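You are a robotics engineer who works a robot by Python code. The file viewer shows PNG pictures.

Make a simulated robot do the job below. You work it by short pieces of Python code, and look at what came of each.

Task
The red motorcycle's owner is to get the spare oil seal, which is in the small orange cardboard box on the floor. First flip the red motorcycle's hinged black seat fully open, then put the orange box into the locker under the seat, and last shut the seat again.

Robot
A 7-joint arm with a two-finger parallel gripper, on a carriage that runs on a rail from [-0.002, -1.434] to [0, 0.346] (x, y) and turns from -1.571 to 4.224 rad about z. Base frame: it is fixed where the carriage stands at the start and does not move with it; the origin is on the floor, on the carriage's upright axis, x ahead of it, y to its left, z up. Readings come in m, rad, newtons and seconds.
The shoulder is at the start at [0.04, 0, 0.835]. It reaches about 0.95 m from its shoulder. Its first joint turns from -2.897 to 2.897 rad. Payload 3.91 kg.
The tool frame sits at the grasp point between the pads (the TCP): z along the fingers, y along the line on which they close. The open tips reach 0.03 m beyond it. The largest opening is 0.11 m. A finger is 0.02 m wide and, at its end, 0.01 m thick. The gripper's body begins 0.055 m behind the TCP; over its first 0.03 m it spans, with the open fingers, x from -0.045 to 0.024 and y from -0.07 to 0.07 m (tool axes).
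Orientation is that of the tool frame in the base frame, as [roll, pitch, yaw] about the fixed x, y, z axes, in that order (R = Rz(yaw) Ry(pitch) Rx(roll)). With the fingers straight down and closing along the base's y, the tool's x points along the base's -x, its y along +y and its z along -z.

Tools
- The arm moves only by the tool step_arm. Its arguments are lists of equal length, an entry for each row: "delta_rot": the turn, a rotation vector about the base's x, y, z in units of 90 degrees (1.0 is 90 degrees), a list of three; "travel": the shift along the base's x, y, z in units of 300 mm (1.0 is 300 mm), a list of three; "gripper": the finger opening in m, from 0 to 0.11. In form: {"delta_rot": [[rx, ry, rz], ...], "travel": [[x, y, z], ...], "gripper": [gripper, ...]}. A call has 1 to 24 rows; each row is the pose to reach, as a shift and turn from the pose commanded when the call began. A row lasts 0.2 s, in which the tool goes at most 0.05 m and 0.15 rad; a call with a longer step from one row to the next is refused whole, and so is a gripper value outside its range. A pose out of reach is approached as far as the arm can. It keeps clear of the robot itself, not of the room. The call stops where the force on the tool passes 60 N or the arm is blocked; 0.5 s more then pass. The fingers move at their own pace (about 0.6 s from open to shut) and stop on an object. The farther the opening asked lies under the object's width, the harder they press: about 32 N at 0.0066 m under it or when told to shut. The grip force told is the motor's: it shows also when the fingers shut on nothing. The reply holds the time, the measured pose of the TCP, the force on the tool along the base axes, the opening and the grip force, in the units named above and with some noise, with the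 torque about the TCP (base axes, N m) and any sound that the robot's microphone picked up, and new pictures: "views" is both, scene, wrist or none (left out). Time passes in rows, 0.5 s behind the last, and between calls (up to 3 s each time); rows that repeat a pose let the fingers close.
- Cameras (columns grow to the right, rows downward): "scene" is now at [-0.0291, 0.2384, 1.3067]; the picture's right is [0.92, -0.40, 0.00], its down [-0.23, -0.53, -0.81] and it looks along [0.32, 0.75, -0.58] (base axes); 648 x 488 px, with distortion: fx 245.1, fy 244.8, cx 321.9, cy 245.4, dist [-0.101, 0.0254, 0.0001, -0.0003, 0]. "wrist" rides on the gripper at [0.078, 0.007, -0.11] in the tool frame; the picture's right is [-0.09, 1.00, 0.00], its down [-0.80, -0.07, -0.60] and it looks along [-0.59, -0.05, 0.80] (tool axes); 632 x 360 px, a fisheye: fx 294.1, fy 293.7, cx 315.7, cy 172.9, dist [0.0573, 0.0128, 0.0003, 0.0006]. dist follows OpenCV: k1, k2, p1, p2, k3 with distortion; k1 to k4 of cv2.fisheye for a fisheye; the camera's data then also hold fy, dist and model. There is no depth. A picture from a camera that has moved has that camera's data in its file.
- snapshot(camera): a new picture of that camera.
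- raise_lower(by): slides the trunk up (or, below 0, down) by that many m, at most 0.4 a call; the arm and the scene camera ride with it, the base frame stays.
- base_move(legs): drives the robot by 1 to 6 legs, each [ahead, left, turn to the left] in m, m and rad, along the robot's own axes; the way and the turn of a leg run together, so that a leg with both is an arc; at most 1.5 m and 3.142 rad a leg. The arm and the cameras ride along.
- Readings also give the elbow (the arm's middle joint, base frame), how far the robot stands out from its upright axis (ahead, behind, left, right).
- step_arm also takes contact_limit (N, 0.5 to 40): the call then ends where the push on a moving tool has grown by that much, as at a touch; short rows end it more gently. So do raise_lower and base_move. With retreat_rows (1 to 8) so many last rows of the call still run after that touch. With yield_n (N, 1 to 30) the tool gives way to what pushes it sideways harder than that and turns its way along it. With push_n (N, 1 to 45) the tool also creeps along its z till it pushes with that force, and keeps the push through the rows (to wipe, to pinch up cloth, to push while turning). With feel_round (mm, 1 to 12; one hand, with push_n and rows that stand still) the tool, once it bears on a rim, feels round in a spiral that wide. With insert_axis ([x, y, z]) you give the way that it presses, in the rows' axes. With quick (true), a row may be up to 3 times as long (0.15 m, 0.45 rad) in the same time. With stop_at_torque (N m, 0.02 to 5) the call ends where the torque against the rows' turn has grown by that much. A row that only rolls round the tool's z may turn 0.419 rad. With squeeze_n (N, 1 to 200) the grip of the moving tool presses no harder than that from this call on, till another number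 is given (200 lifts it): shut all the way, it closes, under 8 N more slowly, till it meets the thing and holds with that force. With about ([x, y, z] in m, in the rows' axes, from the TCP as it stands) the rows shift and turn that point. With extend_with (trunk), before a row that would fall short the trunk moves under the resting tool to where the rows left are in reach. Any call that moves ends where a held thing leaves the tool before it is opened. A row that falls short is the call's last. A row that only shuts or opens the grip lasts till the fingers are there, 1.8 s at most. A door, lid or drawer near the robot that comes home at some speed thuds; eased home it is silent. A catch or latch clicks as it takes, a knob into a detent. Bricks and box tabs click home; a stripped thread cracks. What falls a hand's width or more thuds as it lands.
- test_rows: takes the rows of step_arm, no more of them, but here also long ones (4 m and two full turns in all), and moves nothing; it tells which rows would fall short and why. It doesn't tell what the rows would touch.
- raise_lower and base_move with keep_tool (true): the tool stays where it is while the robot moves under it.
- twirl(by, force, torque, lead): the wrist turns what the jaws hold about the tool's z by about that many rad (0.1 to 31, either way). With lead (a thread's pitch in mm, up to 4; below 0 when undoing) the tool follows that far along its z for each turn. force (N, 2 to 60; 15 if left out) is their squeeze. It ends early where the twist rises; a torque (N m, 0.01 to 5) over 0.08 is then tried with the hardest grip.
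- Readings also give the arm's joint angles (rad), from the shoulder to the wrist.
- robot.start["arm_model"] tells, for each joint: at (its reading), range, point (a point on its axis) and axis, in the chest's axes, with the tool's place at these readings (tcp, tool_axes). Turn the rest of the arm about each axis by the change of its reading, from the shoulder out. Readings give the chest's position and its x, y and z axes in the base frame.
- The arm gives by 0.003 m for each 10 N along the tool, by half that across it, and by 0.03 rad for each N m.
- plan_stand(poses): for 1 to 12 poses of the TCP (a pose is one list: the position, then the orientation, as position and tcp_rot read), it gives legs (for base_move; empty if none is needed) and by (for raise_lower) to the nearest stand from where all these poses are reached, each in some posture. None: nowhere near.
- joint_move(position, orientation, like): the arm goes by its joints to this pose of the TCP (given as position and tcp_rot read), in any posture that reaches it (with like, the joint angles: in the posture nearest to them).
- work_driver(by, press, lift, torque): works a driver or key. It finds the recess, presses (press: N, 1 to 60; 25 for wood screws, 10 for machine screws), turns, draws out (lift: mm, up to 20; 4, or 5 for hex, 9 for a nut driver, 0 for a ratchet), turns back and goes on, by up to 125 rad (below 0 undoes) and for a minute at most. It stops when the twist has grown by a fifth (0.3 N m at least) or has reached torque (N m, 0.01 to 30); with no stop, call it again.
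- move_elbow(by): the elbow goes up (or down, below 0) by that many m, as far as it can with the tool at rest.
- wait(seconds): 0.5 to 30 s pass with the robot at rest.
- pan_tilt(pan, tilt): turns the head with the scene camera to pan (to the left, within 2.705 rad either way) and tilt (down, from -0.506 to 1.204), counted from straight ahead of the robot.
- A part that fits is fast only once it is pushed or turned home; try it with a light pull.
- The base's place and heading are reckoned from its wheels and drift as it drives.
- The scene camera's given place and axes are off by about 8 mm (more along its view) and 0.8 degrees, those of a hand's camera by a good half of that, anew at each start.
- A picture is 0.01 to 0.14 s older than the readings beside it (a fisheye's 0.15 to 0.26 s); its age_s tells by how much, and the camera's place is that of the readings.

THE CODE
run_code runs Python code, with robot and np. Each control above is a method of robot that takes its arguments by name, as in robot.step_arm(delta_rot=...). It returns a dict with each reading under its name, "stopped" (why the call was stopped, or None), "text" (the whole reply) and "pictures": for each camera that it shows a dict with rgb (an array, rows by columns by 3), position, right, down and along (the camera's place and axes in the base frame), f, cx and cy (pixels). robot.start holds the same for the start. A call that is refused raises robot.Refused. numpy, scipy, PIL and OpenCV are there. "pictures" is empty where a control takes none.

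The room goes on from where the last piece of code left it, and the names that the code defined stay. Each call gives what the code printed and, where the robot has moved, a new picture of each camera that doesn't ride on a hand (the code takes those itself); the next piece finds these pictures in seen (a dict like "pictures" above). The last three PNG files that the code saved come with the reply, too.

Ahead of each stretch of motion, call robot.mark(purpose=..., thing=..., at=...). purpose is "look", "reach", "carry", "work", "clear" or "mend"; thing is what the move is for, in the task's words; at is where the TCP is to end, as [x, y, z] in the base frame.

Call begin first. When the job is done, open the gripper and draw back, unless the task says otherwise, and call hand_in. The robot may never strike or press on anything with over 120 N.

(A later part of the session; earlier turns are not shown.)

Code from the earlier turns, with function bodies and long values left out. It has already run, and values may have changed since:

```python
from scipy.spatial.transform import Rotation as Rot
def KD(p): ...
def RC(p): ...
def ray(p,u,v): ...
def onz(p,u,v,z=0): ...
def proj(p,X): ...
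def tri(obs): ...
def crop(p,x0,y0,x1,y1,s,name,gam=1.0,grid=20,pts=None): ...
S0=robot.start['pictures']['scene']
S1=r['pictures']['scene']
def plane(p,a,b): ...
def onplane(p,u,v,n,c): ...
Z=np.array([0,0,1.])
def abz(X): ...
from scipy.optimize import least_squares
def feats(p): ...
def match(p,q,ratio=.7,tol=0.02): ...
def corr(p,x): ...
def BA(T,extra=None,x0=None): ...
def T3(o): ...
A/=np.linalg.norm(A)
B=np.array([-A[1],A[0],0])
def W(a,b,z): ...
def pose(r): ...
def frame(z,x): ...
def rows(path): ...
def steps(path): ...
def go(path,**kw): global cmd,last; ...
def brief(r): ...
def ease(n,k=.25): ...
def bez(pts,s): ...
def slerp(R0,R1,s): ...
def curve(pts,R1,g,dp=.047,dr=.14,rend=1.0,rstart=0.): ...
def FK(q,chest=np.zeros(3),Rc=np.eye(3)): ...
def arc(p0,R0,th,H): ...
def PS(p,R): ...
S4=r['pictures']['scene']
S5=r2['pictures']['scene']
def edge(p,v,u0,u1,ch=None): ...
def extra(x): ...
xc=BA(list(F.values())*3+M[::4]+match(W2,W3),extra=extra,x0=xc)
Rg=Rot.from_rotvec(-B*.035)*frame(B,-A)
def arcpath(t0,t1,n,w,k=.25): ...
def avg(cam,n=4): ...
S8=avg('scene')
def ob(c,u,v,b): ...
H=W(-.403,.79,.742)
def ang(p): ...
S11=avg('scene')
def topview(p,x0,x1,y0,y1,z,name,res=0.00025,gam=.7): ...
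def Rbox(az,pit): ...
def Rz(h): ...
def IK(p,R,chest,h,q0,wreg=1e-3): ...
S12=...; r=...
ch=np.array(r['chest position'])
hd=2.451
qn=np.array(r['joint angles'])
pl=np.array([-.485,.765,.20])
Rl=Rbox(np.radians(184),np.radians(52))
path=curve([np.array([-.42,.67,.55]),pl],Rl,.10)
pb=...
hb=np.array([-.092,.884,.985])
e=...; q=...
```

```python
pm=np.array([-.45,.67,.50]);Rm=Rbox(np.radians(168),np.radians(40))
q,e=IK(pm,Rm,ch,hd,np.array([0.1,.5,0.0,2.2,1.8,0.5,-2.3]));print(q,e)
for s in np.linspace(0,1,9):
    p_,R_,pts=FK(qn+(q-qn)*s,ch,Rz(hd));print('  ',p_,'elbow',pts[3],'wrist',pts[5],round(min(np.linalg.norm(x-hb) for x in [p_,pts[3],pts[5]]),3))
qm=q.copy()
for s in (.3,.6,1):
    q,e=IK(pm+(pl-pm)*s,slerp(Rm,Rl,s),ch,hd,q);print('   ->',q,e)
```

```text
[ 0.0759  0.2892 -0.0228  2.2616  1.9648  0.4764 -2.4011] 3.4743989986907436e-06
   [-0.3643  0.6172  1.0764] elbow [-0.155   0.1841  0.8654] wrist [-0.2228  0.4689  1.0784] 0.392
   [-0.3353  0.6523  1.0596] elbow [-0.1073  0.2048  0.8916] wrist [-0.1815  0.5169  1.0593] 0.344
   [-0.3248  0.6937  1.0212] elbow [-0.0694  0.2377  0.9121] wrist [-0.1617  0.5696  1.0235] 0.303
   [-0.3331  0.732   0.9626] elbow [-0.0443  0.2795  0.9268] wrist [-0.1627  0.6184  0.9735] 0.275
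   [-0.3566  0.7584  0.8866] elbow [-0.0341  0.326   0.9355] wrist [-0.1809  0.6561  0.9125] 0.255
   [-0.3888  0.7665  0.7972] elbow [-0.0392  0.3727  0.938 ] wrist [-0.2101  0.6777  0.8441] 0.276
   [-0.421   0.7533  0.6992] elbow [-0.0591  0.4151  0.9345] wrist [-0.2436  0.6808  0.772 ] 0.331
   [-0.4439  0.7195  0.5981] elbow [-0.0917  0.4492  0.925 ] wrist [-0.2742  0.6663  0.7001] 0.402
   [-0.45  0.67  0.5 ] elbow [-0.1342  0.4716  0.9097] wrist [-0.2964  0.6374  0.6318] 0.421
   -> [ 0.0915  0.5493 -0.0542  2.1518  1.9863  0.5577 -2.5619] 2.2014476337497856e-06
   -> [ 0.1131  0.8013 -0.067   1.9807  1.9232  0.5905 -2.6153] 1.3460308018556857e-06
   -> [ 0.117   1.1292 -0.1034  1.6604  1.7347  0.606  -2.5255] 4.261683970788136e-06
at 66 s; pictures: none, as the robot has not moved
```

```python
robot.mark(purpose='reach',thing='orange box',at=[-.65,.76,.04])
r=robot.joint_move(position=pm.tolist(),orientation=Rm.as_euler('xyz').tolist(),like=qm.tolist());cmd=list(pose(r));brief(r)
S13=robot.snapshot(camera='scene')['pictures']['scene'];W10=robot.snapshot(camera='wrist')['pictures']['wrist']
path=curve([pl],Rl,.10)
ok=False
for az in (186,190,194):
    Rb=Rbox(np.radians(az),np.radians(50))
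    t=robot.test_rows(**rows(path+[(pl+(pb-pl)*s,slerp(Rl,Rb,s),.1) for s in (.25,.5,.75,1)]))['text'];print(az,t);ok|=t.startswith('every')
if ok and not r['stopped']:
    r=go(path);brief(r)
    W11=avg('wrist');S14=avg('scene')
    crop(W11,0,0,632,360,2,'a.png',0.6,grid=40)
crop(W10,0,0,632,360,2,'b.png',0.6,grid=40)
```

```text
stopped: None t 69.7 pos [-0.4498  0.6702  0.4987] abz [-0.7901  0.1648  0.4987] F [-0.1, -0.2, -0.3] Fabz [ 0.0683 -0.2129 -0.3   ] M [0.04, 0.0, 0.03] grip 0.0847 0.0 q [0.063, 0.288, -0.04, 2.26, 1.957, 0.478, -2.389] elbow [-0.1343, 0.4716, 0.9082] err [0. 0. 0.] [0. 0. 0.]
186 every row is in reach
190 every row is in reach
194 every row is in reach
stopped: None t 72.0 pos [-0.4843  0.7663  0.2013] abz [-0.882   0.2094  0.2013] F [0.8, -1.0, 0.0] Fabz [ 1.2711 -0.1558  0.    ] M [-0.02, -0.01, -0.01] grip 0.1 0.0 q [0.122, 1.124, -0.101, 1.662, 1.726, 0.609, -2.517] elbow [-0.2768, 0.6358, 0.6858] err [0.0007 0.0013 0.0013] [-0.0045  0.0015 -0.0024]
at 72 s; pictures: scene, a.png, b.png
```

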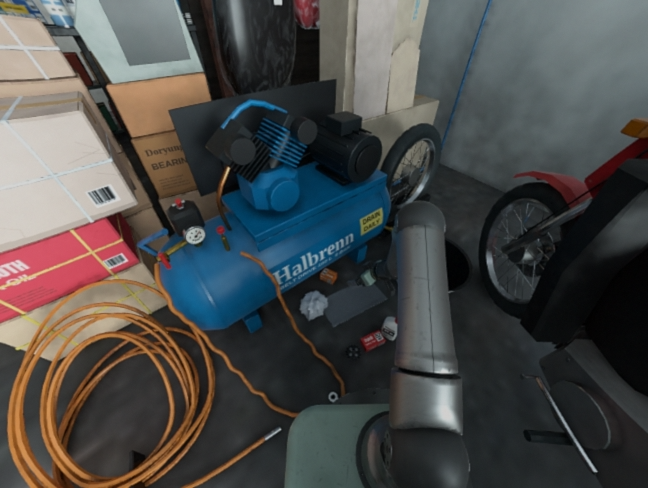

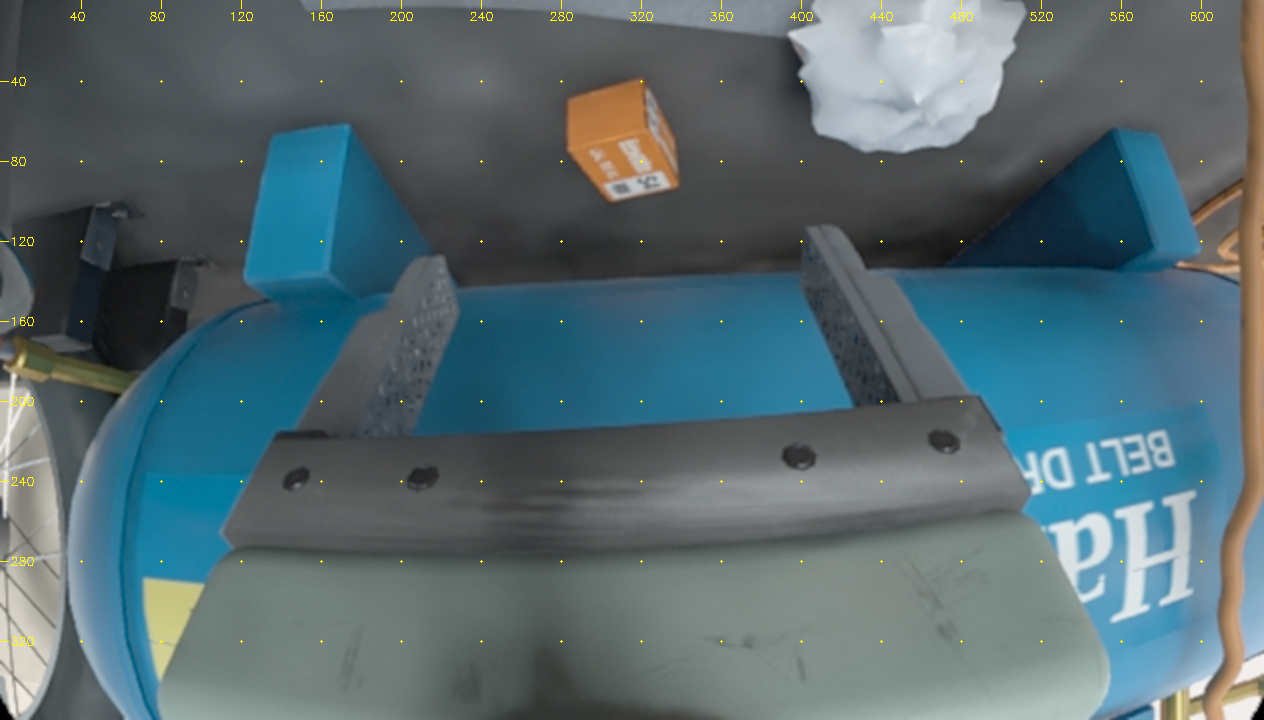

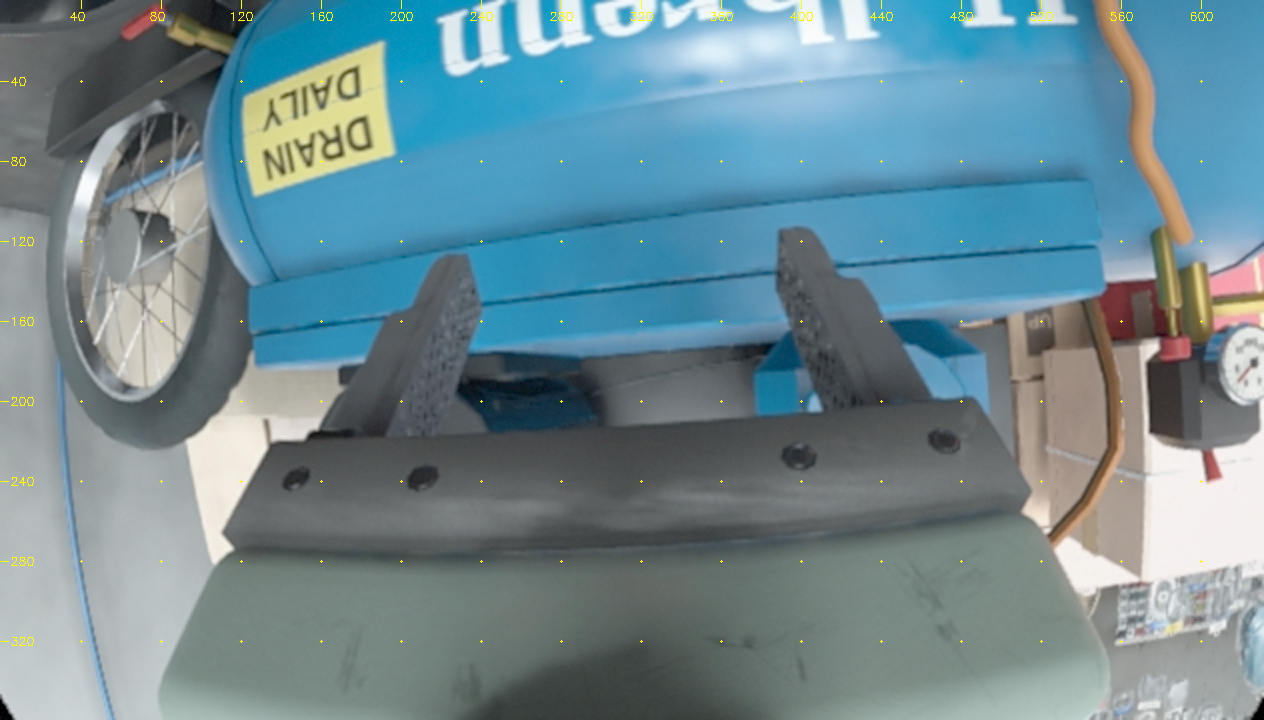

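```python
crop(W11,265,25,355,115,12,'a.png',0.7,grid=10)
c=corr(W11,xc)
def corner(x,sx,sy,sz):
    u=np.array([np.cos(x[2]),np.sin(x[2]),0]);v=np.array([-u[1],u[0],0]);return np.array([x[0],x[1],0])+u*sx*x[3]/2+v*sy*x[4]/2+Z*sz*x[5]
ob_=[((1,1,0),(282.7,49.3)),((1,-1,0),(321,39)),((1,1,1),(283,74)),((1,-1,1),(323.5,66)),((-1,1,1),(304,100.3)),((-1,-1,1),(338.7,93))]
s=least_squares(lambda x:np.concatenate([proj(c,corner(x,*k))[0]-uv for k,uv in ob_]),[-.67,.755,.33,.07,.055,.04]);bx=s.x;print(bx,np.degrees(bx[2]),s.fun.round(1))
# tank: tangent rays + side
def tang(p,u,v):
    o,d=ray(corr(p,xc),u,v);o=o[[0,2]];d=d[[0,2]];d/=np.linalg.norm(d);return o,d
tg=[tang(W11,320,138.5),tang(S1,320,268.5),tang(S11,290,312),tang(S0,118,460),tang(S12,342,256.5)]
tp_=[T3(o)[0] for o in [[(W10,191.5,20.5),(S12,360.7,235.5),(S11,340.7,270.7)],[(W10,197,77),(S12,359,219),(S11,338,258.5)],[(W10,121,48),(W11,71,288),(S12,382.5,222)]]];print(tp_)
def ft(x): return [abs((x[0]-o[0])*d[1]-(x[1]-o[1])*d[0])-x[2] for o,d in tg]+[np.hypot(X[0]-x[0],X[2]-x[1])-x[2] for X in tp_]
s=least_squares(ft,[-.79,.29,.19]);tank=s.x;print(tank,s.fun)
print('rag',onz(c,394,16,.02),onz(c,406,66,.06),'mat edge',onz(c,320,10,.012))
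```

```text
[-0.671   0.7547  0.3227  0.0693  0.0494  0.0389] 18.48758168095784 [ 0.1  0.1 -0.1 -0.1  0.5  1.   0.1 -1.3 -0.3  0.4 -0.3  0. ]
[array([-0.6016,  0.8709,  0.275 ]), array([-0.6263,  0.8735,  0.3501]), array([-0.6018,  1.0131,  0.2738])]
[-0.7865  0.2649  0.1831] [ 0.0007 -0.0014 -0.0011 -0.0016  0.001   0.0021 -0.0016  0.0019]
rag [-0.5725  0.6698  0.02  ] [-0.6068  0.656   0.06  ] mat edge [-0.5712  0.7454  0.012 ]
at 72 s; pictures: a.png
```

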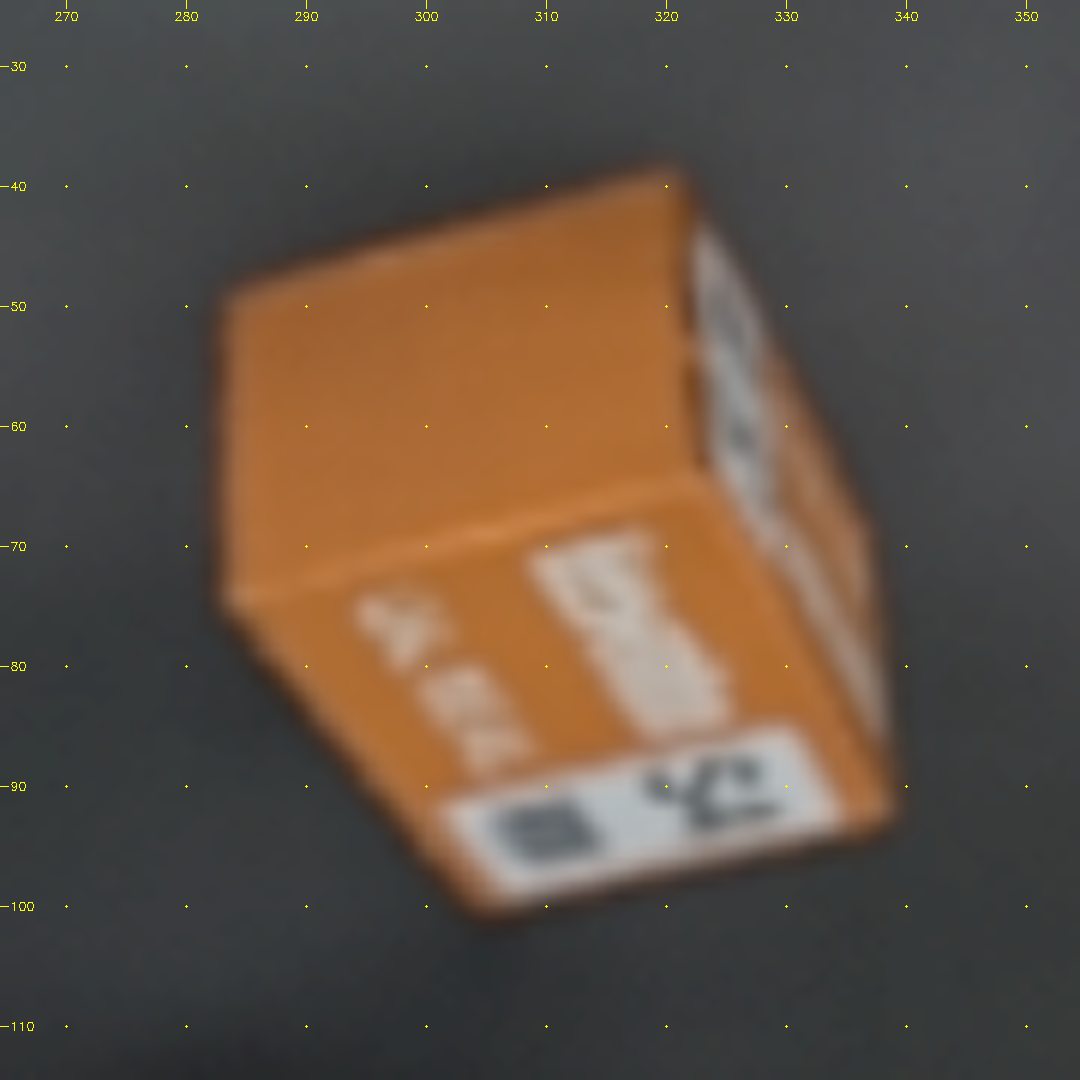

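```python
cmd=list(pose(r))
u=np.array([np.cos(bx[2]),np.sin(bx[2]),0])
Rb=Rbox(np.radians(189),np.radians(42))
pb=np.array([bx[0],bx[1],.035])+u*.021+np.array([0,-.001,0])
hand=np.array([[x,y,z] for x in(-.045,.024) for y in(-.07,.07) for z in(-.055,-.08,-.11)]+[[.05*np.cos(t),.05*np.sin(t),z] for t in np.arange(0,6.28,.5) for z in(-.13,-.17,-.21,-.25)]+[[.09,y,-.10] for y in(-.01,.025)]+[[.105,0,-.122]]+[[x,y,.03] for x in(-.01,.01) for y in(-.05,.05)])
def clr(p,R):
    X=p+R.apply(hand);return round((np.hypot(X[:,0]-tank[0],X[:,2]-tank[1])-tank[2]).min(),3),round(X[:,2].min(),3)
pp=pb+np.array([.028,.005,.016])
path=curve([np.array([-.54,.772,.095]),pp],Rb,.085,dp=.04,rend=.8)
fin=[(pp+(pb-pp)*s,Rb,.085) for s in (.25,.5,.75,1)]
cl=[clr(p_,R_) for p_,R_,_ in path+fin];print(pb,np.array(cl).T)
t=robot.test_rows(**rows(path+fin))['text'];print(t)
if t.startswith('every') and min(c_[0] for c_ in cl)>.018:
    robot.mark(purpose='reach',thing='orange box',at=pb.tolist())
    r=go(path);brief(r)
    if not r['stopped']:
        cmd=list(pose(r));r=go(fin,contact_limit=5,views='wrist');brief(r)
        W12=r['pictures']['wrist'];crop(W12,0,0,632,360,2,'a.png',0.6,grid=40,pts=proj(corr(W12,xc),[corner(bx,*k) for k,_ in ob_]))
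```

```text
[-0.6511  0.7603  0.035 ] [[0.098 0.09  0.075 0.062 0.05  0.039 0.034 0.032 0.03  0.028 0.026]
 [0.157 0.127 0.096 0.069 0.047 0.03  0.023 0.019 0.015 0.011 0.007]]
every row is in reach
stopped: None t 73.7 pos [-0.6226  0.7639  0.0505] abz [-0.9792  0.111   0.0505] F [0.3, 0.8, 0.0] Fabz [-0.3447  0.7818  0.    ] M [0.03, 0.0, -0.05] grip 0.0852 0.1 q [0.038, 1.723, -0.061, 0.801, 1.595, 0.656, -2.244] elbow [-0.3076, 0.6186, 0.4569] err [ 0.0005 -0.0014 -0.0005] [ 0.0018 -0.0045  0.0037]
stopped: None t 75.8 pos [-0.6507  0.76    0.0365] abz [-0.9966  0.0886  0.0365] F [-0.4, -0.3, 1.0] Fabz [-0.0763 -0.4941  1.    ] M [-0.02, -0.02, -0.04] grip 0.0852 0.2 q [-0.003, 1.862, -0.115, 0.529, 1.513, 0.656, -2.028] elbow [-0.3028, 0.6019, 0.4091] err [ 0.0004 -0.0003  0.0015] [ 0.0027  0.0027 -0.0005]
at 76 s; pictures: scene, a.png
```

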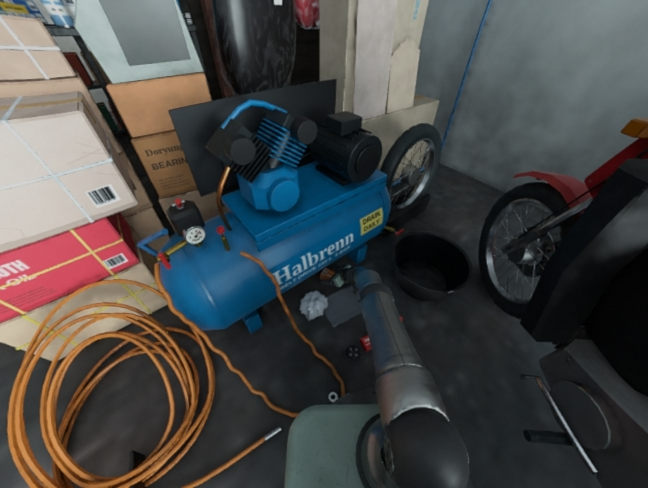

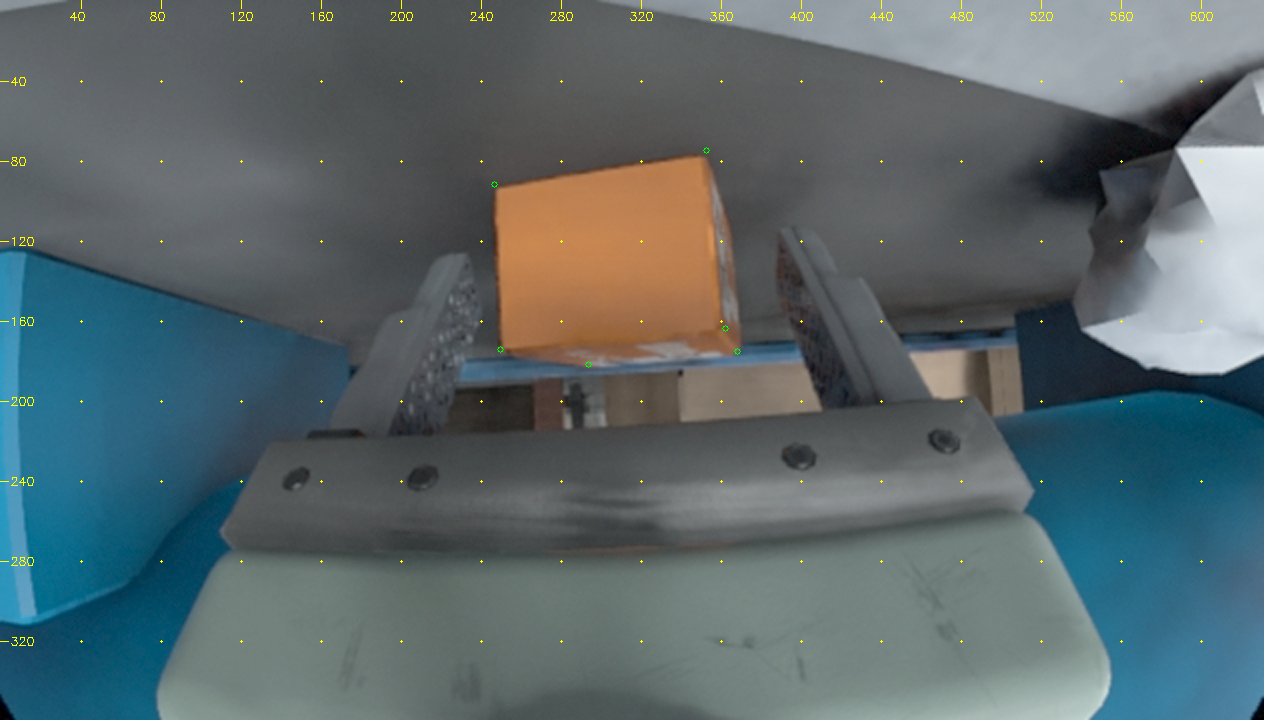

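```python
cmd=list(pose(r));p0,R0=cmd
r=go([(p0,R0,0.0)],squeeze_n=14);brief(r)
if .042<r['grip_width']<.056:
    zgrasp=r['position'][2]
    robot.mark(purpose='carry',thing='orange box',at=W(-.27,.905,.717).tolist())
    po=np.array([-.44,.72,.27])
    path=curve([np.array([-.56,.775,.08]),np.array([-.48,.76,.15]),po],Rbox(np.radians(178),np.radians(42)),0.0,dp=.04,rstart=.3)
    print(len(path),np.array([clr(p_,R_) for p_,R_,_ in path]).T)
    r=go(path,views='wrist');brief(r)
    W13=r['pictures']['wrist'];crop(W13,0,0,632,360,2,'a.png',0.6,grid=40)
for k,o in {'shield_top':[(S5,162,366),(S0,228,244),(S4,336,327)],'shield_bot':[(S5,240,461),(S0,273,337),(S4,344,415)],'shield_bot2':[(S5,256,457),(S0,287,336),(S4,360,419)]}.items():
    X,e=T3(o);print(k,X,np.hypot(X[0],X[1]-.345),e)
```

```text
stopped: None t 78.0 pos [-0.6507  0.76    0.0366] abz [-0.9966  0.0886  0.0366] F [0.1, -0.7, 0.5] Fabz [ 0.5608 -0.4306  0.5   ] M [0.01, -0.04, 0.0] grip 0.0489 12.0 q [-0.003, 1.862, -0.115, 0.531, 1.513, 0.656, -2.03] elbow [-0.2996, 0.596, 0.4087] err [0.     0.     0.0001] [0. 0. 0.]
11 [[0.028 0.035 0.047 0.062 0.08  0.094 0.103 0.113 0.123 0.129 0.133]
 [0.014 0.024 0.04  0.061 0.084 0.111 0.14  0.173 0.206 0.23  0.242]]
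stopped: None t 80.8 pos [-0.4404  0.7201  0.2698] abz [-0.8183  0.207   0.2698] F [0.2, 0.9, 0.4] Fabz [-0.4861  0.7834  0.4   ] M [0.02, -0.01, 0.01] grip 0.0488 11.3 q [0.227, 0.925, -0.012, 2.028, 2.091, 0.744, -2.916] elbow [-0.2283, 0.6302, 0.7521] err [-0.0004  0.0001 -0.0002] [0.0004 0.0012 0.0025]
shield_top [-0.0474  0.8614  0.9234] 0.5185990353650856 [0.0273, 0.0121, 0.0155]
shield_bot [0.0398 0.9586 0.2865] 0.6148644200464779 [0.002, 0.0006, 0.0024]
shield_bot2 [0.0924 0.9221 0.3064] 0.5844585465579143 [0.0066, 0.0082, 0.0017]
at 81 s; pictures: scene, a.png
```

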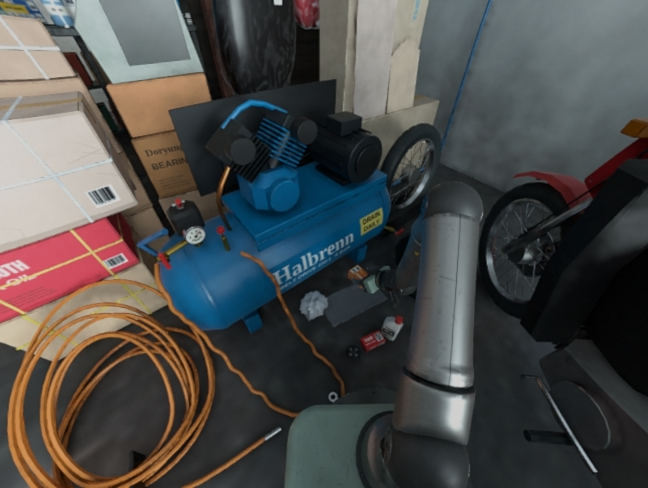

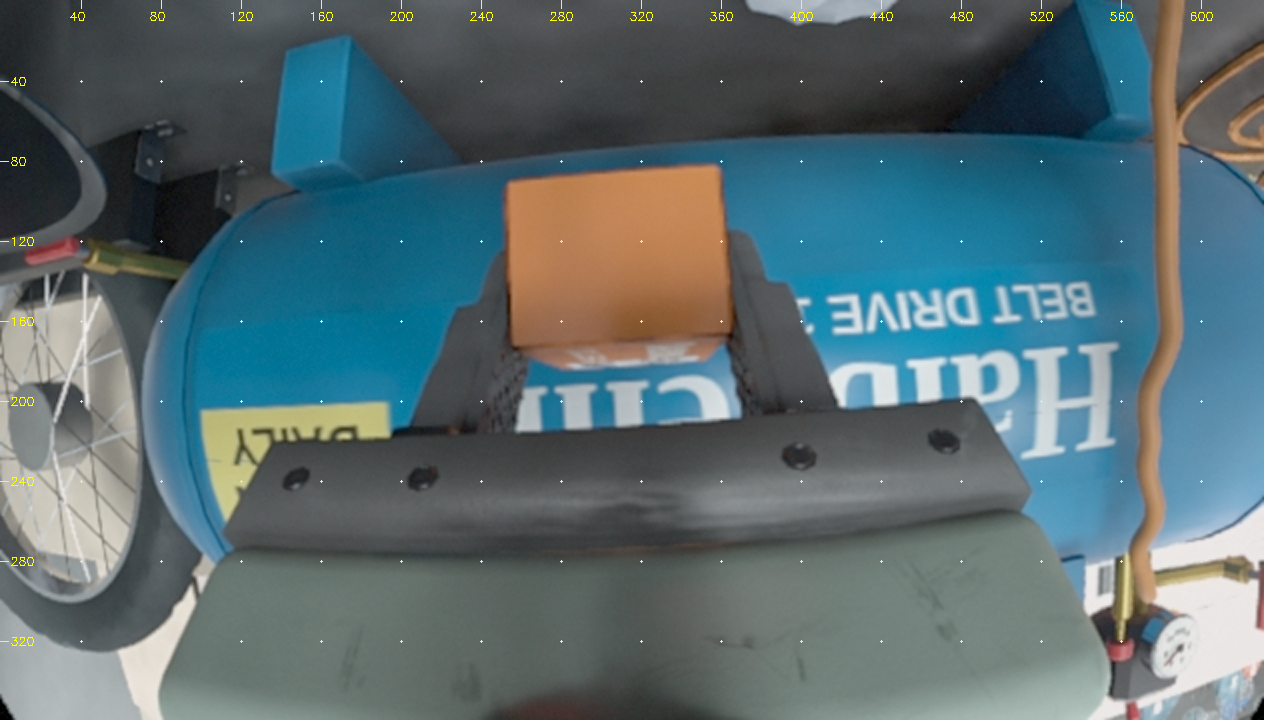

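```python
r=robot.raise_lower(by=0.28);cmd=list(pose(r));brief(r)
r=robot.pan_tilt(pan=-1.3,tilt=0.5);S15=avg('scene');cmd=list(pose(r))
ch=np.array(r['chest position']);qn=np.array(r['joint angles'])
from scipy.interpolate import PchipInterpolator,CubicSpline
C0=np.array([0,.345,0])
def cyl(p): d=p-C0;return [np.hypot(d[0],d[1]),np.arctan2(d[1],d[0]),p[2]]
azB=np.arctan2(B[1],B[0])
pv=W(-.258,.70,.85)
K=np.array([cyl(cmd[0])+[np.radians(178),np.radians(42)],[.46,2.17,.72,2.62,np.radians(56)],[.415,1.6,.82,1.92,np.radians(57)],cyl(pv)+[azB+.06,np.radians(50)]])
sp=CubicSpline([0,.3,.62,1],K,bc_type='natural')
def kp(k): return (C0+np.array([k[0]*np.cos(k[1]),k[0]*np.sin(k[1]),k[2]]),Rbox(k[3],k[4]),0.0)
path=[kp(sp(s)) for s in ease(24,.2)];print(steps(path))
Rp=Rbox(azB,np.radians(42))
nxt=[(W(-.262,.85,.80),Rp,0),(W(-.262,.905,.77),Rp,0),(W(-.262,.905,.71),Rp,0)]
q=qn.copy()
for i,(p_,R_,_) in enumerate(path+nxt):
    q,e=IK(p_,R_,ch,hd,q);pts=FK(q,ch,Rz(hd))[2]
    if i%2 or i>23: print(p_,q.round(2),round(e,4),'elb',pts[3].round(2),round(min(np.linalg.norm(x-hb) for x in [p_,pts[3],pts[5],(p_+pts[5])/2]),3))
print(robot.test_rows(**rows(path))['text']);print(robot.test_rows(**rows(path[3:]+nxt))['text'])
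X,e=T3([(S5,162,366),(S0,228,244)]);print('shield',X,e)
```

```text
stopped: None t 84.8 pos [-0.441   0.7211  0.5495] abz [-0.8194  0.2073  0.5495] F [-0.8, -0.6, -0.1] Fabz [-0.1526 -0.9883 -0.1   ] M [-0.03, -0.01, 0.0] grip 0.0488 12.0 q [0.23, 0.929, -0.007, 2.026, 2.093, 0.74, -2.92] elbow [-0.2273, 0.6314, 1.0316] err [0. 0. 0.] [0. 0. 0.]
(np.float64(0.043955996521422847), 0.14399356501064295)
[-0.4215  0.7208  0.5703] [ 0.23  0.85 -0.02  2.1   2.11  0.7  -2.9 ] 0.0 elb [-0.22  0.62  1.06] 0.302
[-0.3812  0.7195  0.6122] [ 0.25  0.68 -0.05  2.23  2.11  0.62 -2.82] 0.0 elb [-0.19  0.59  1.11] 0.33
[-0.3231  0.7191  0.6687] [ 0.31  0.45 -0.06  2.36  2.    0.47 -2.62] 0.0 elb [-0.14  0.54  1.16] 0.282
[-0.2596  0.7248  0.7199] [ 0.38  0.25 -0.09  2.43  1.66  0.36 -2.21] 0.0 elb [-0.09  0.49  1.19] 0.246
[-0.1886  0.7377  0.7614] [ 0.42  0.09 -0.21  2.46  1.23  0.35 -1.73] 0.0 elb [-0.05  0.44  1.21] 0.224
[-0.1106  0.7511  0.7933] [ 0.51 -0.02 -0.31  2.45  0.92  0.37 -1.39] 0.0 elb [-0.03  0.4   1.22] 0.206
[-0.0281  0.7592  0.8165] [ 0.64 -0.08 -0.38  2.43  0.74  0.38 -1.18] 0.0 elb [-0.02  0.38  1.22] 0.212
[0.056  0.7587 0.8319] [ 0.77 -0.11 -0.45  2.41  0.65  0.36 -1.04] 0.0 elb [-0.01  0.37  1.22] 0.247
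[0.1409 0.7472 0.8413] [ 0.89 -0.1  -0.51  2.38  0.6   0.31 -0.91] 0.0 elb [-0.01  0.37  1.22] 0.304
[0.2231 0.7226 0.8466] [ 1.   -0.07 -0.56  2.35  0.55  0.25 -0.77] 0.0 elb [-0.01  0.37  1.22] 0.367
[0.279  0.6963 0.849 ] [ 1.08 -0.04 -0.6   2.32  0.51  0.2  -0.66] 0.0 elb [-0.01  0.38  1.22] 0.415
[0.3049 0.6809 0.85  ] [ 1.12 -0.03 -0.62  2.31  0.47  0.18 -0.59] 0.0 elb [-0.    0.39  1.22] 0.434
[0.4069 0.791  0.8   ] [ 1.84  0.39  0.17  2.    0.31 -0.08 -0.38] 0.0 elb [0.11 0.48 1.17] 0.444
[0.4453 0.8303 0.77  ] [ 1.79  0.55  0.12  1.82  0.32 -0.07 -0.38] 0.0 elb [0.15 0.52 1.14] 0.465
[0.4453 0.8303 0.71  ] [ 1.84  0.67  0.19  1.84  0.27 -0.2  -0.37] 0.0 elb [0.18 0.53 1.11] 0.466
every row is in reach
every row is in reach
shield [-0.0478  1.0414  0.7959] [0.0008, 0.0008]
at 87 s; pictures: scene
```

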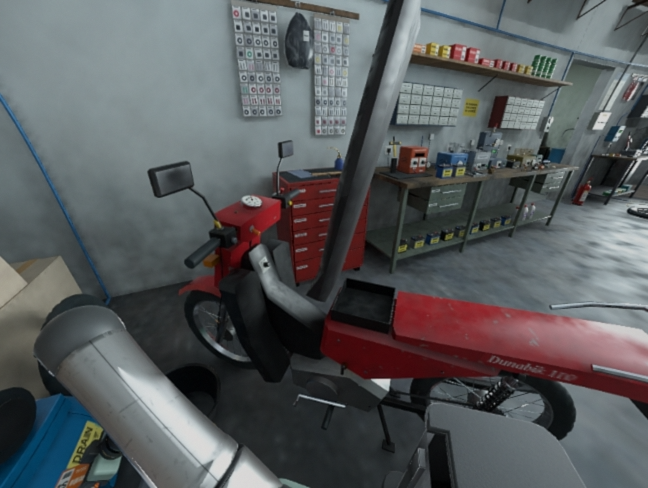

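```python
r=go(path);brief(r)
W14=avg('wrist');crop(W14,0,0,632,360,2,'a.png',0.5,grid=40)
crop(S15,300,260,420,350,10,'b.png',0.4,grid=10)
```

```text
stopped: None t 91.9 pos [0.3053 0.6792 0.8487] abz [-0.2565  0.6991  0.8487] F [-0.5, 0.6, -0.8] Fabz [-0.777   0.0795 -0.8   ] M [0.01, -0.02, -0.02] grip 0.0488 11.9 q [1.084, -0.026, -0.661, 2.314, 0.527, 0.178, -0.644] elbow [-0.006, 0.3846, 1.2174] err [ 0.0004 -0.0017 -0.0013] [ 0.0037  0.0014 -0.0012]
at 92 s; pictures: scene, a.png, b.png
```

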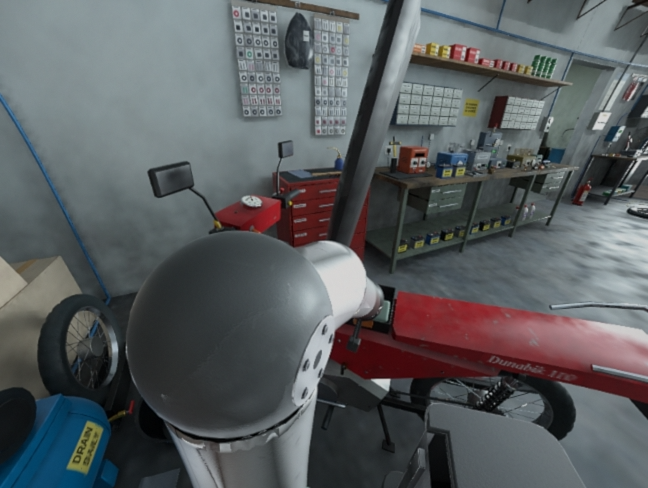

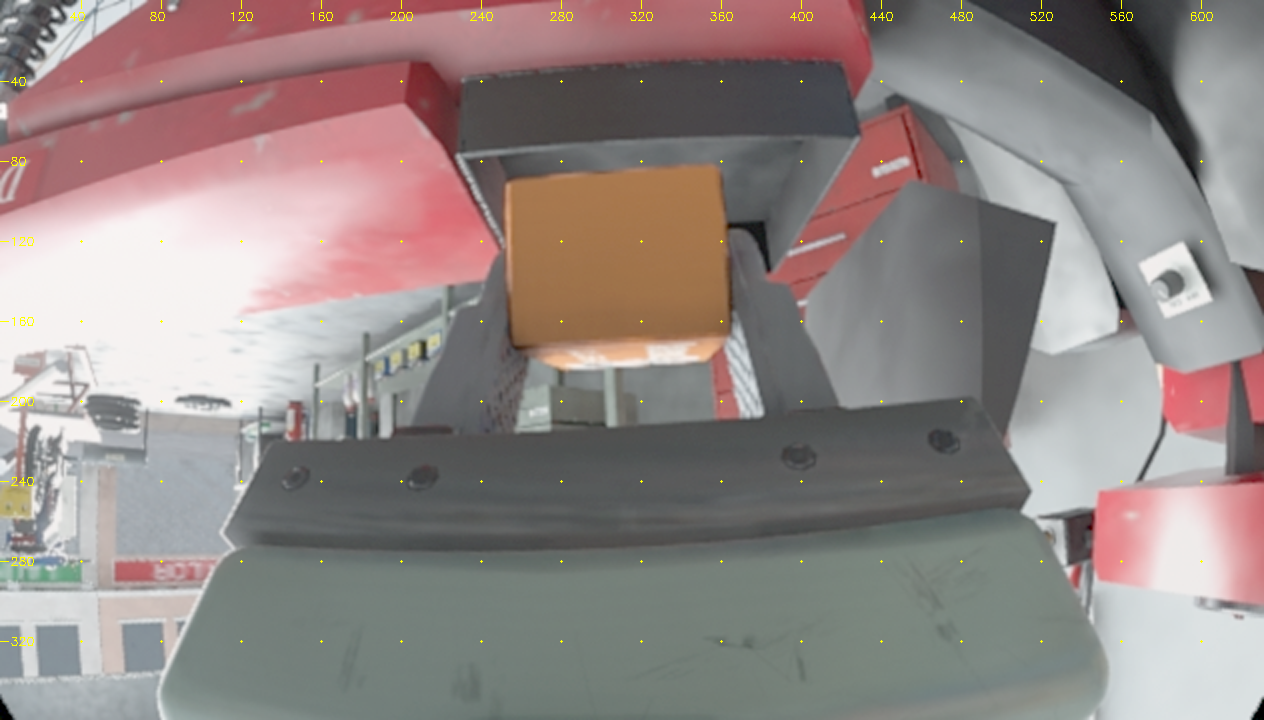

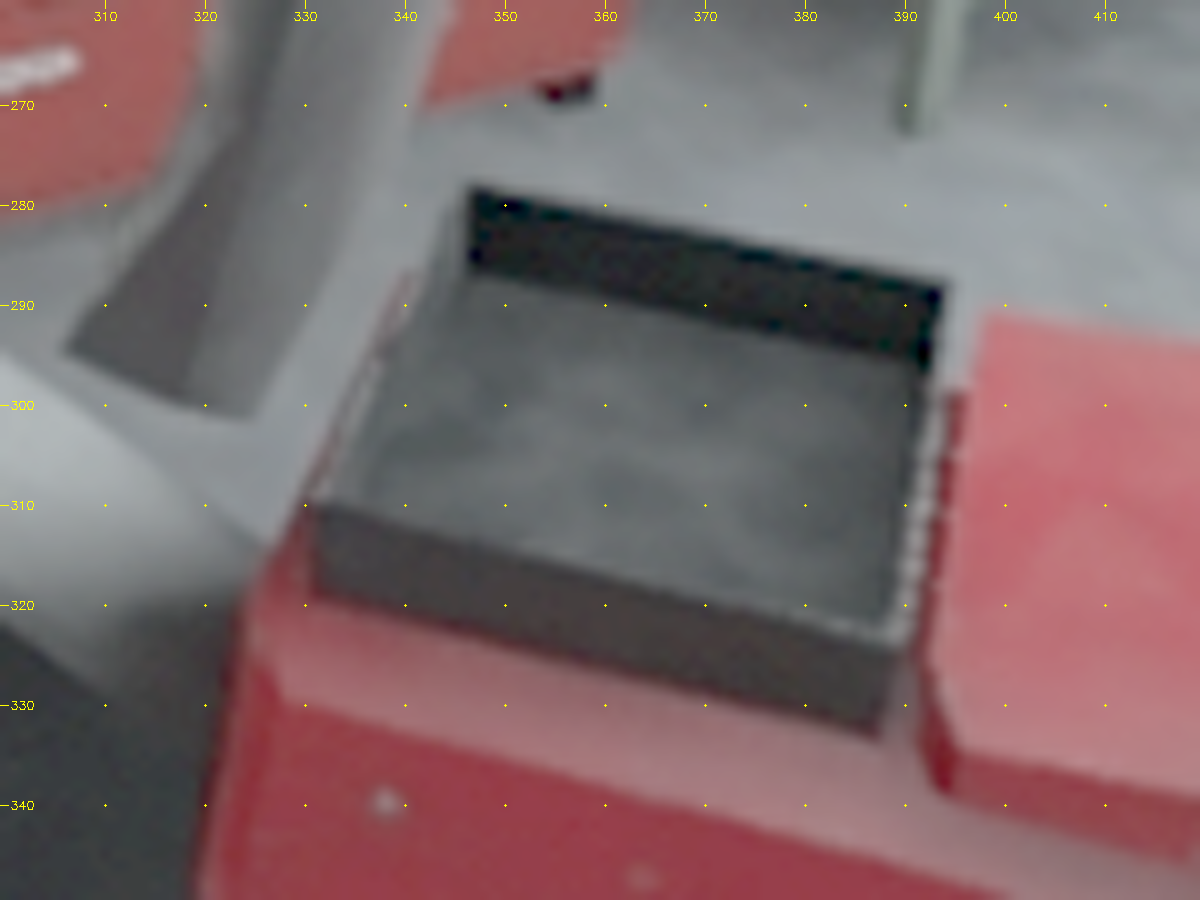

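```python
for k,o in {'near_front_top':[(W14,429.5,67),(S15,330.3,309.5),(S8,308,354.7)],'near_rear_top':[(W14,227.5,77),(S15,390,324.3),(S8,373,351.7)],'near_rear_bot':[(W14,230.5,38.5),(S15,387.7,333.5),(S8,372,361)],'far_front_top':[(W14,384,134),(S15,346,278)],'far_front_floor':[(W14,381.5,109.5),(S15,346,286.7)],'far_rear_top':[(S15,394.3,287.7),(S8,359.5,311)]}.items():
    X,e=T3(o);print(k,abz(X),e)
p_,R_=pose(r);c=corr(W14,xc)
def bc(x,sx,sy,sz):
    Rr=Rot.from_rotvec(x[3:]);return x[:3]+Rr.apply(-B*sx*.0347+A*sy*.0247+Z*(sz-.5)*.039)
o2=[((1,1,0),(252,90)),((1,-1,0),(359.5,82)),((1,1,1),(254.5,173)),((1,-1,1),(365,165.5)),((-1,1,1),(281,184)),((-1,-1,1),(352,180))]
s=least_squares(lambda x:np.concatenate([proj(c,bc(x,*k))[0]-uv for k,uv in o2]),np.r_[p_,0,0,0]);print(abz(s.x[:3]-p_),np.degrees(abz(s.x[3:])),s.fun.round(1))
boxT=R_.inv().apply(np.array([bc(s.x,i,j,k) for i in(1,-1) for j in(1,-1) for k in(0,1)])-p_)
print(np.array([abz(x) for x in Rp.apply(boxT)]))
```

```text
near_front_top [-0.3841  0.8041  0.7263] [0.0019, 0.0015, 0.0005]
near_rear_top [-0.1843  0.8012  0.7284] [0.0008, 0.0009, 0.001]
near_rear_bot [-0.1837  0.8049  0.6806] [0.0011, 0.0008, 0.0014]
far_front_top [-0.3818  1.0022  0.7242] [0.0022, 0.0022]
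far_front_floor [-0.3803  0.997   0.6836] [0.0001, 0.0001]
far_rear_top [-0.1902  0.9943  0.7308] [0.0003, 0.0003]
[-0.0017  0.0226 -0.0189] [-6.8765  1.2176  3.2929] [ 0.7  0.2 -1.1  0.4 -0.6 -0.5  0.9  0.2 -1.1 -0.1  1.2 -0.4]
[[ 0.0239 -0.0093 -0.0363]
 [ 0.0248 -0.01    0.0027]
 [-0.0255 -0.0093 -0.0352]
 [-0.0246 -0.0101  0.0038]
 [ 0.0239  0.0601 -0.035 ]
 [ 0.0248  0.0593  0.004 ]
 [-0.0254  0.06   -0.0339]
 [-0.0246  0.0593  0.005 ]]
at 92 s; pictures: none, as the robot has not moved
```

```python
cmd=list(pose(r));Rp=Rbox(azB,np.radians(43))
robot.mark(purpose='carry',thing='orange box',at=W(-.268,.892,.719).tolist())
path=curve([W(-.266,.83,.83),W(-.268,.892,.81),W(-.268,.892,.733)],Rp,0.0,dp=.04,rend=.7)
print(np.array([abz(p_) for p_,_,_ in path]).T)
r=go(path);brief(r)
if not r['stopped']:
    cmd=list(pose(r))
    r=go([(W(-.268,.892,z),Rp,0.0) for z in np.arange(.730,.707,-.003)],contact_limit=3.5,views='wrist');brief(r)
    W15=r['pictures']['wrist'];crop(W15,0,0,632,360,2,'a.png',0.5,grid=40)
```

```text
[[-0.2576 -0.2597 -0.2622 -0.2643 -0.2658 -0.2669 -0.2676 -0.2679 -0.268
  -0.268 ]
 [ 0.7148  0.7449  0.7835  0.8173  0.8447  0.8658  0.8807  0.8891  0.8917
   0.892 ]
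 [ 0.8464  0.8415  0.8338  0.8243  0.8127  0.7982  0.7802  0.7591  0.7421
   0.733 ]]
stopped: None t 94.5 pos [0.4313 0.827  0.7334] abz [-0.2697  0.8929  0.7334] F [0.2, 0.1, -0.3] Fabz [ 0.0731  0.2113 -0.3   ] M [-0.04, -0.02, 0.02] grip 0.0491 11.7 q [1.306, 0.644, -0.478, 1.869, 2.19, 0.274, -2.032] elbow [0.0911, 0.593, 1.1196] err [-0.0006  0.0018  0.0004] [-0.0017  0.0001  0.0027]
stopped: stopped in row 7: the force on the tool changed by as much as was asked; the commanded pose now lies on the row's line, as far along as the tool got t 96.4 pos [0.4311 0.8233 0.7188] abz [-0.2673  0.8901  0.7188] F [0.6, 0.8, 0.3] Fabz [-0.1302  0.9915  0.3   ] M [-0.04, -0.01, 0.01] grip 0.0491 11.6 q [1.269, 0.688, -0.534, 1.88, 2.257, 0.328, -2.068] elbow [0.0878, 0.607, 1.1089] err [0. 0. 0.] [0. 0. 0.]
at 96 s; pictures: scene, a.png
```

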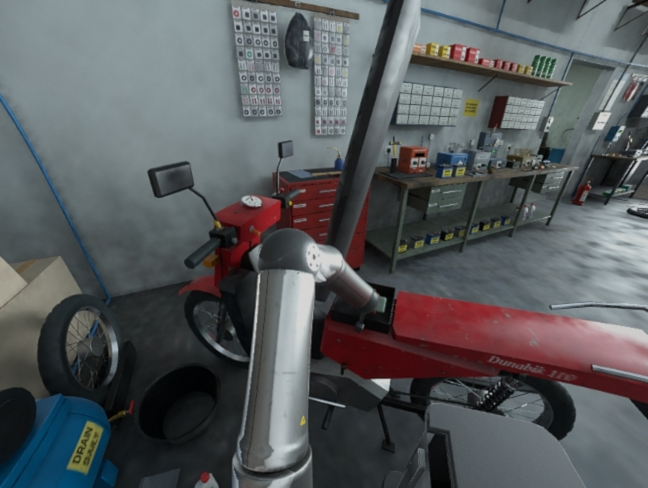

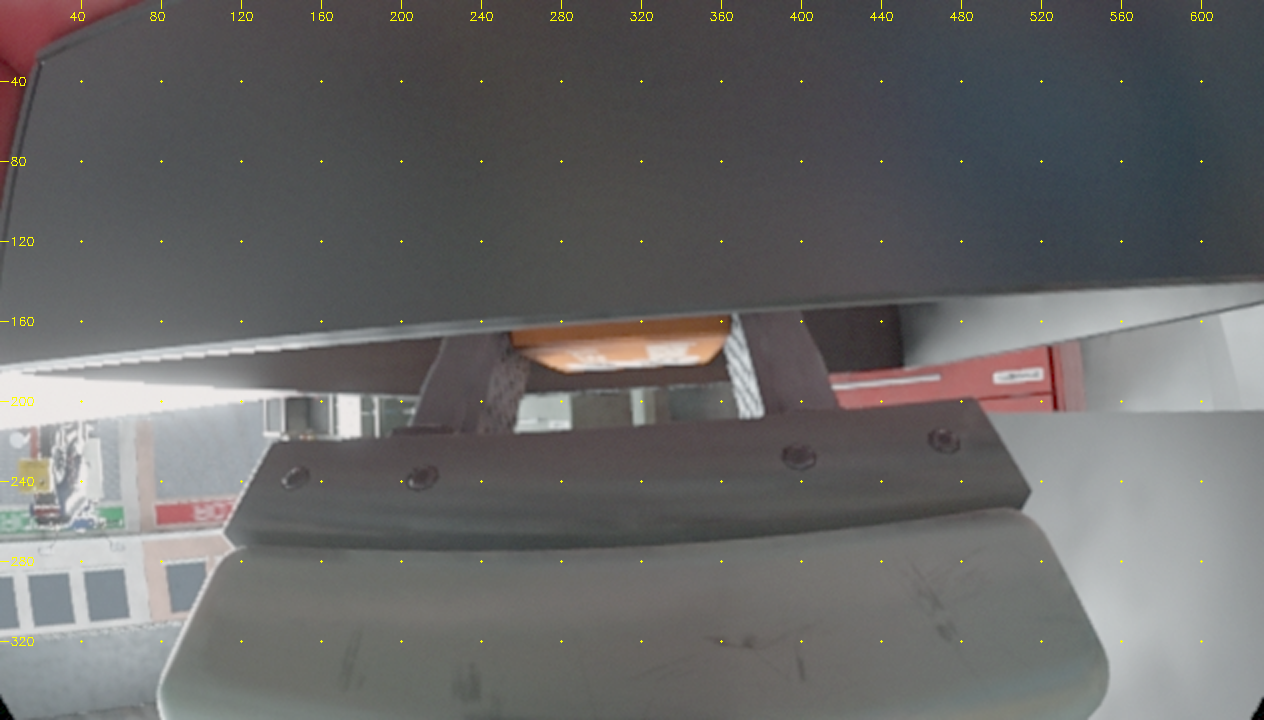

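```python
cmd=list(pose(r));p0,R0=cmd;qn=np.array(r['joint angles'])
g2=W(.065,.801,.7915);TO=1.314
pg,Rgo=arc(g2,Rg,TO,H);ppre=pg-B*.085;print(abz(pg))
ctrl=[p0,W(-.266,.85,.83),W(-.266,.68,.84),W(-.30,.68,1.10),ppre]
path=[(bez(ctrl,s),slerp(R0,Rgo,(s-.25)/.75),.075 if s<.3 else .086) for s in ease(18)];print(steps(path))
clos=[(pg,Rgo,.085)]+[(*arc(g2,Rg,t,H),.07) for t in np.linspace(TO,0,11)[1:]]
q=qn.copy()
for i,(p_,R_,_) in enumerate(path+clos):
    q,e=IK(p_,R_,ch,hd,q);pts=FK(q,ch,Rz(hd))[2]
    print(abz(p_),q.round(2),round(e,4),'elb',pts[3].round(2))
print(robot.test_rows(**rows(path+clos[:1]))['text']);print(robot.test_rows(**rows(path[1::2]+clos))['text'])
```

```text
[-0.332   0.801   1.2072]
(np.float64(0.0452944382970275), 0.073293254593975)
[-0.2672  0.8871  0.7263] [ 1.27  0.66 -0.53  1.9   2.24  0.31 -2.06] 0.0 elb [0.09 0.6  1.11]
[-0.2671  0.8807  0.7389] [ 1.27  0.62 -0.52  1.91  2.21  0.29 -2.05] 0.0 elb [0.08 0.59 1.13]
[-0.267   0.8696  0.7556] [ 1.28  0.56 -0.51  1.95  2.17  0.27 -2.04] 0.0 elb [0.08 0.58 1.14]
[-0.2671  0.8525  0.776 ] [ 1.28  0.48 -0.49  2.    2.13  0.24 -2.03] 0.0 elb [0.07 0.55 1.16]
[-0.2677  0.8294  0.7999] [ 1.28  0.38 -0.47  2.06  2.08  0.19 -2.01] 0.0 elb [0.05 0.52 1.18]
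[-0.2691  0.8046  0.8252] [ 1.19  0.29 -0.56  2.14  2.17  0.19 -2.11] 0.0 elb [0.03 0.5  1.19]
[-0.2714  0.7802  0.8529] [ 1.01  0.19 -0.73  2.22  2.4   0.22 -2.32] 0.0 elb [0.01 0.47 1.2 ]
[-0.2746  0.7576  0.8837] [ 0.84  0.06 -0.86  2.29  2.74  0.2  -2.69] 0.0 elb [-0.    0.42  1.21]
[-0.2787  0.7377  0.9182] [ 2.03 -0.07  0.35  2.33  2.84  0.2  -2.77] 0.0002 elb [-0.03  0.39  1.22]
[-0.2839  0.7216  0.9562] [ 1.95 -0.18  0.26  2.35  2.77  0.19 -2.66] 0.0 elb [-0.06  0.36  1.22]
[-0.2901  0.7096  0.9975] [ 1.88 -0.26  0.2   2.34  2.75  0.17 -2.6 ] 0.0 elb [-0.09  0.34  1.21]
[-0.2971  0.7022  1.0411] [ 1.84 -0.33  0.19  2.3   2.76  0.13 -2.57] 0.0 elb [-0.11  0.33  1.21]
[-0.305   0.6994  1.0856] [ 1.85 -0.37  0.2   2.24  2.78  0.1  -2.56] 0.0 elb [-0.12  0.32  1.2 ]
[-0.3132  0.7009  1.1283] [ 1.88 -0.39  0.24  2.17  2.81  0.08 -2.54] 0.0 elb [-0.13  0.32  1.2 ]
[-0.3203  0.705   1.1616] [ 1.93 -0.39  0.29  2.11  2.83  0.07 -2.53] 0.0 elb [-0.13  0.32  1.2 ]
[-0.3259  0.7097  1.1849] [ 1.99 -0.39  0.35  2.06  2.84  0.08 -2.51] 0.0 elb [-0.14  0.33  1.2 ]
[-0.3298  0.7136  1.1996] [ 2.04 -0.39  0.4   2.03  2.84  0.09 -2.48] 0.0 elb [-0.14  0.34  1.2 ]
[-0.332   0.716   1.2072] [ 2.08 -0.39  0.42  2.01  2.84  0.09 -2.47] 0.0 elb [-0.14  0.34  1.2 ]
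[-0.332   0.801   1.2072] [ 2.6  -0.22  0.92  1.82  2.84  0.13 -2.45] 0.0 elb [-0.08  0.41  1.21]
[-0.2717  0.801   1.1939] [ 2.39 -0.16  0.62  1.86  2.54  0.21 -2.11] 0.0 elb [-0.06  0.39  1.21]
[-0.2136  0.801   1.1728] [ 2.38 -0.12  0.48  1.9   2.34  0.34 -1.83] 0.0 elb [-0.04  0.39  1.22]
[-0.1588  0.801   1.1443] [ 2.42 -0.06  0.41  1.93  2.27  0.47 -1.68] 0.0 elb [-0.02  0.39  1.22]
[-0.1082  0.801   1.1088] [ 2.47  0.02  0.37  1.95  2.24  0.59 -1.6 ] 0.0 elb [0.01 0.38 1.21]
[-0.0627  0.801   1.067 ] [ 2.52  0.12  0.34  1.96  2.24  0.7  -1.54] 0.0 elb [0.05 0.38 1.21]
[-0.023   0.801   1.0196] [ 2.56  0.23  0.32  1.97  2.24  0.8  -1.49] 0.0 elb [0.09 0.37 1.2 ]
[0.0101 0.801  0.9674] [ 2.6   0.36  0.31  1.96  2.24  0.89 -1.46] 0.0 elb [0.14 0.36 1.18]
[0.0361 0.801  0.9114] [ 2.63  0.49  0.3   1.95  2.24  0.96 -1.42] 0.0 elb [0.18 0.34 1.15]
[0.0545 0.801  0.8524] [ 2.65  0.63  0.3   1.92  2.23  1.03 -1.39] 0.0 elb [0.22 0.33 1.12]
[0.065  0.801  0.7915] [ 2.67  0.77  0.3   1.89  2.23  1.08 -1.36] 0.0 elb [0.26 0.32 1.08]
every row is in reach
every row is in reach
at 96 s; pictures: scene
```

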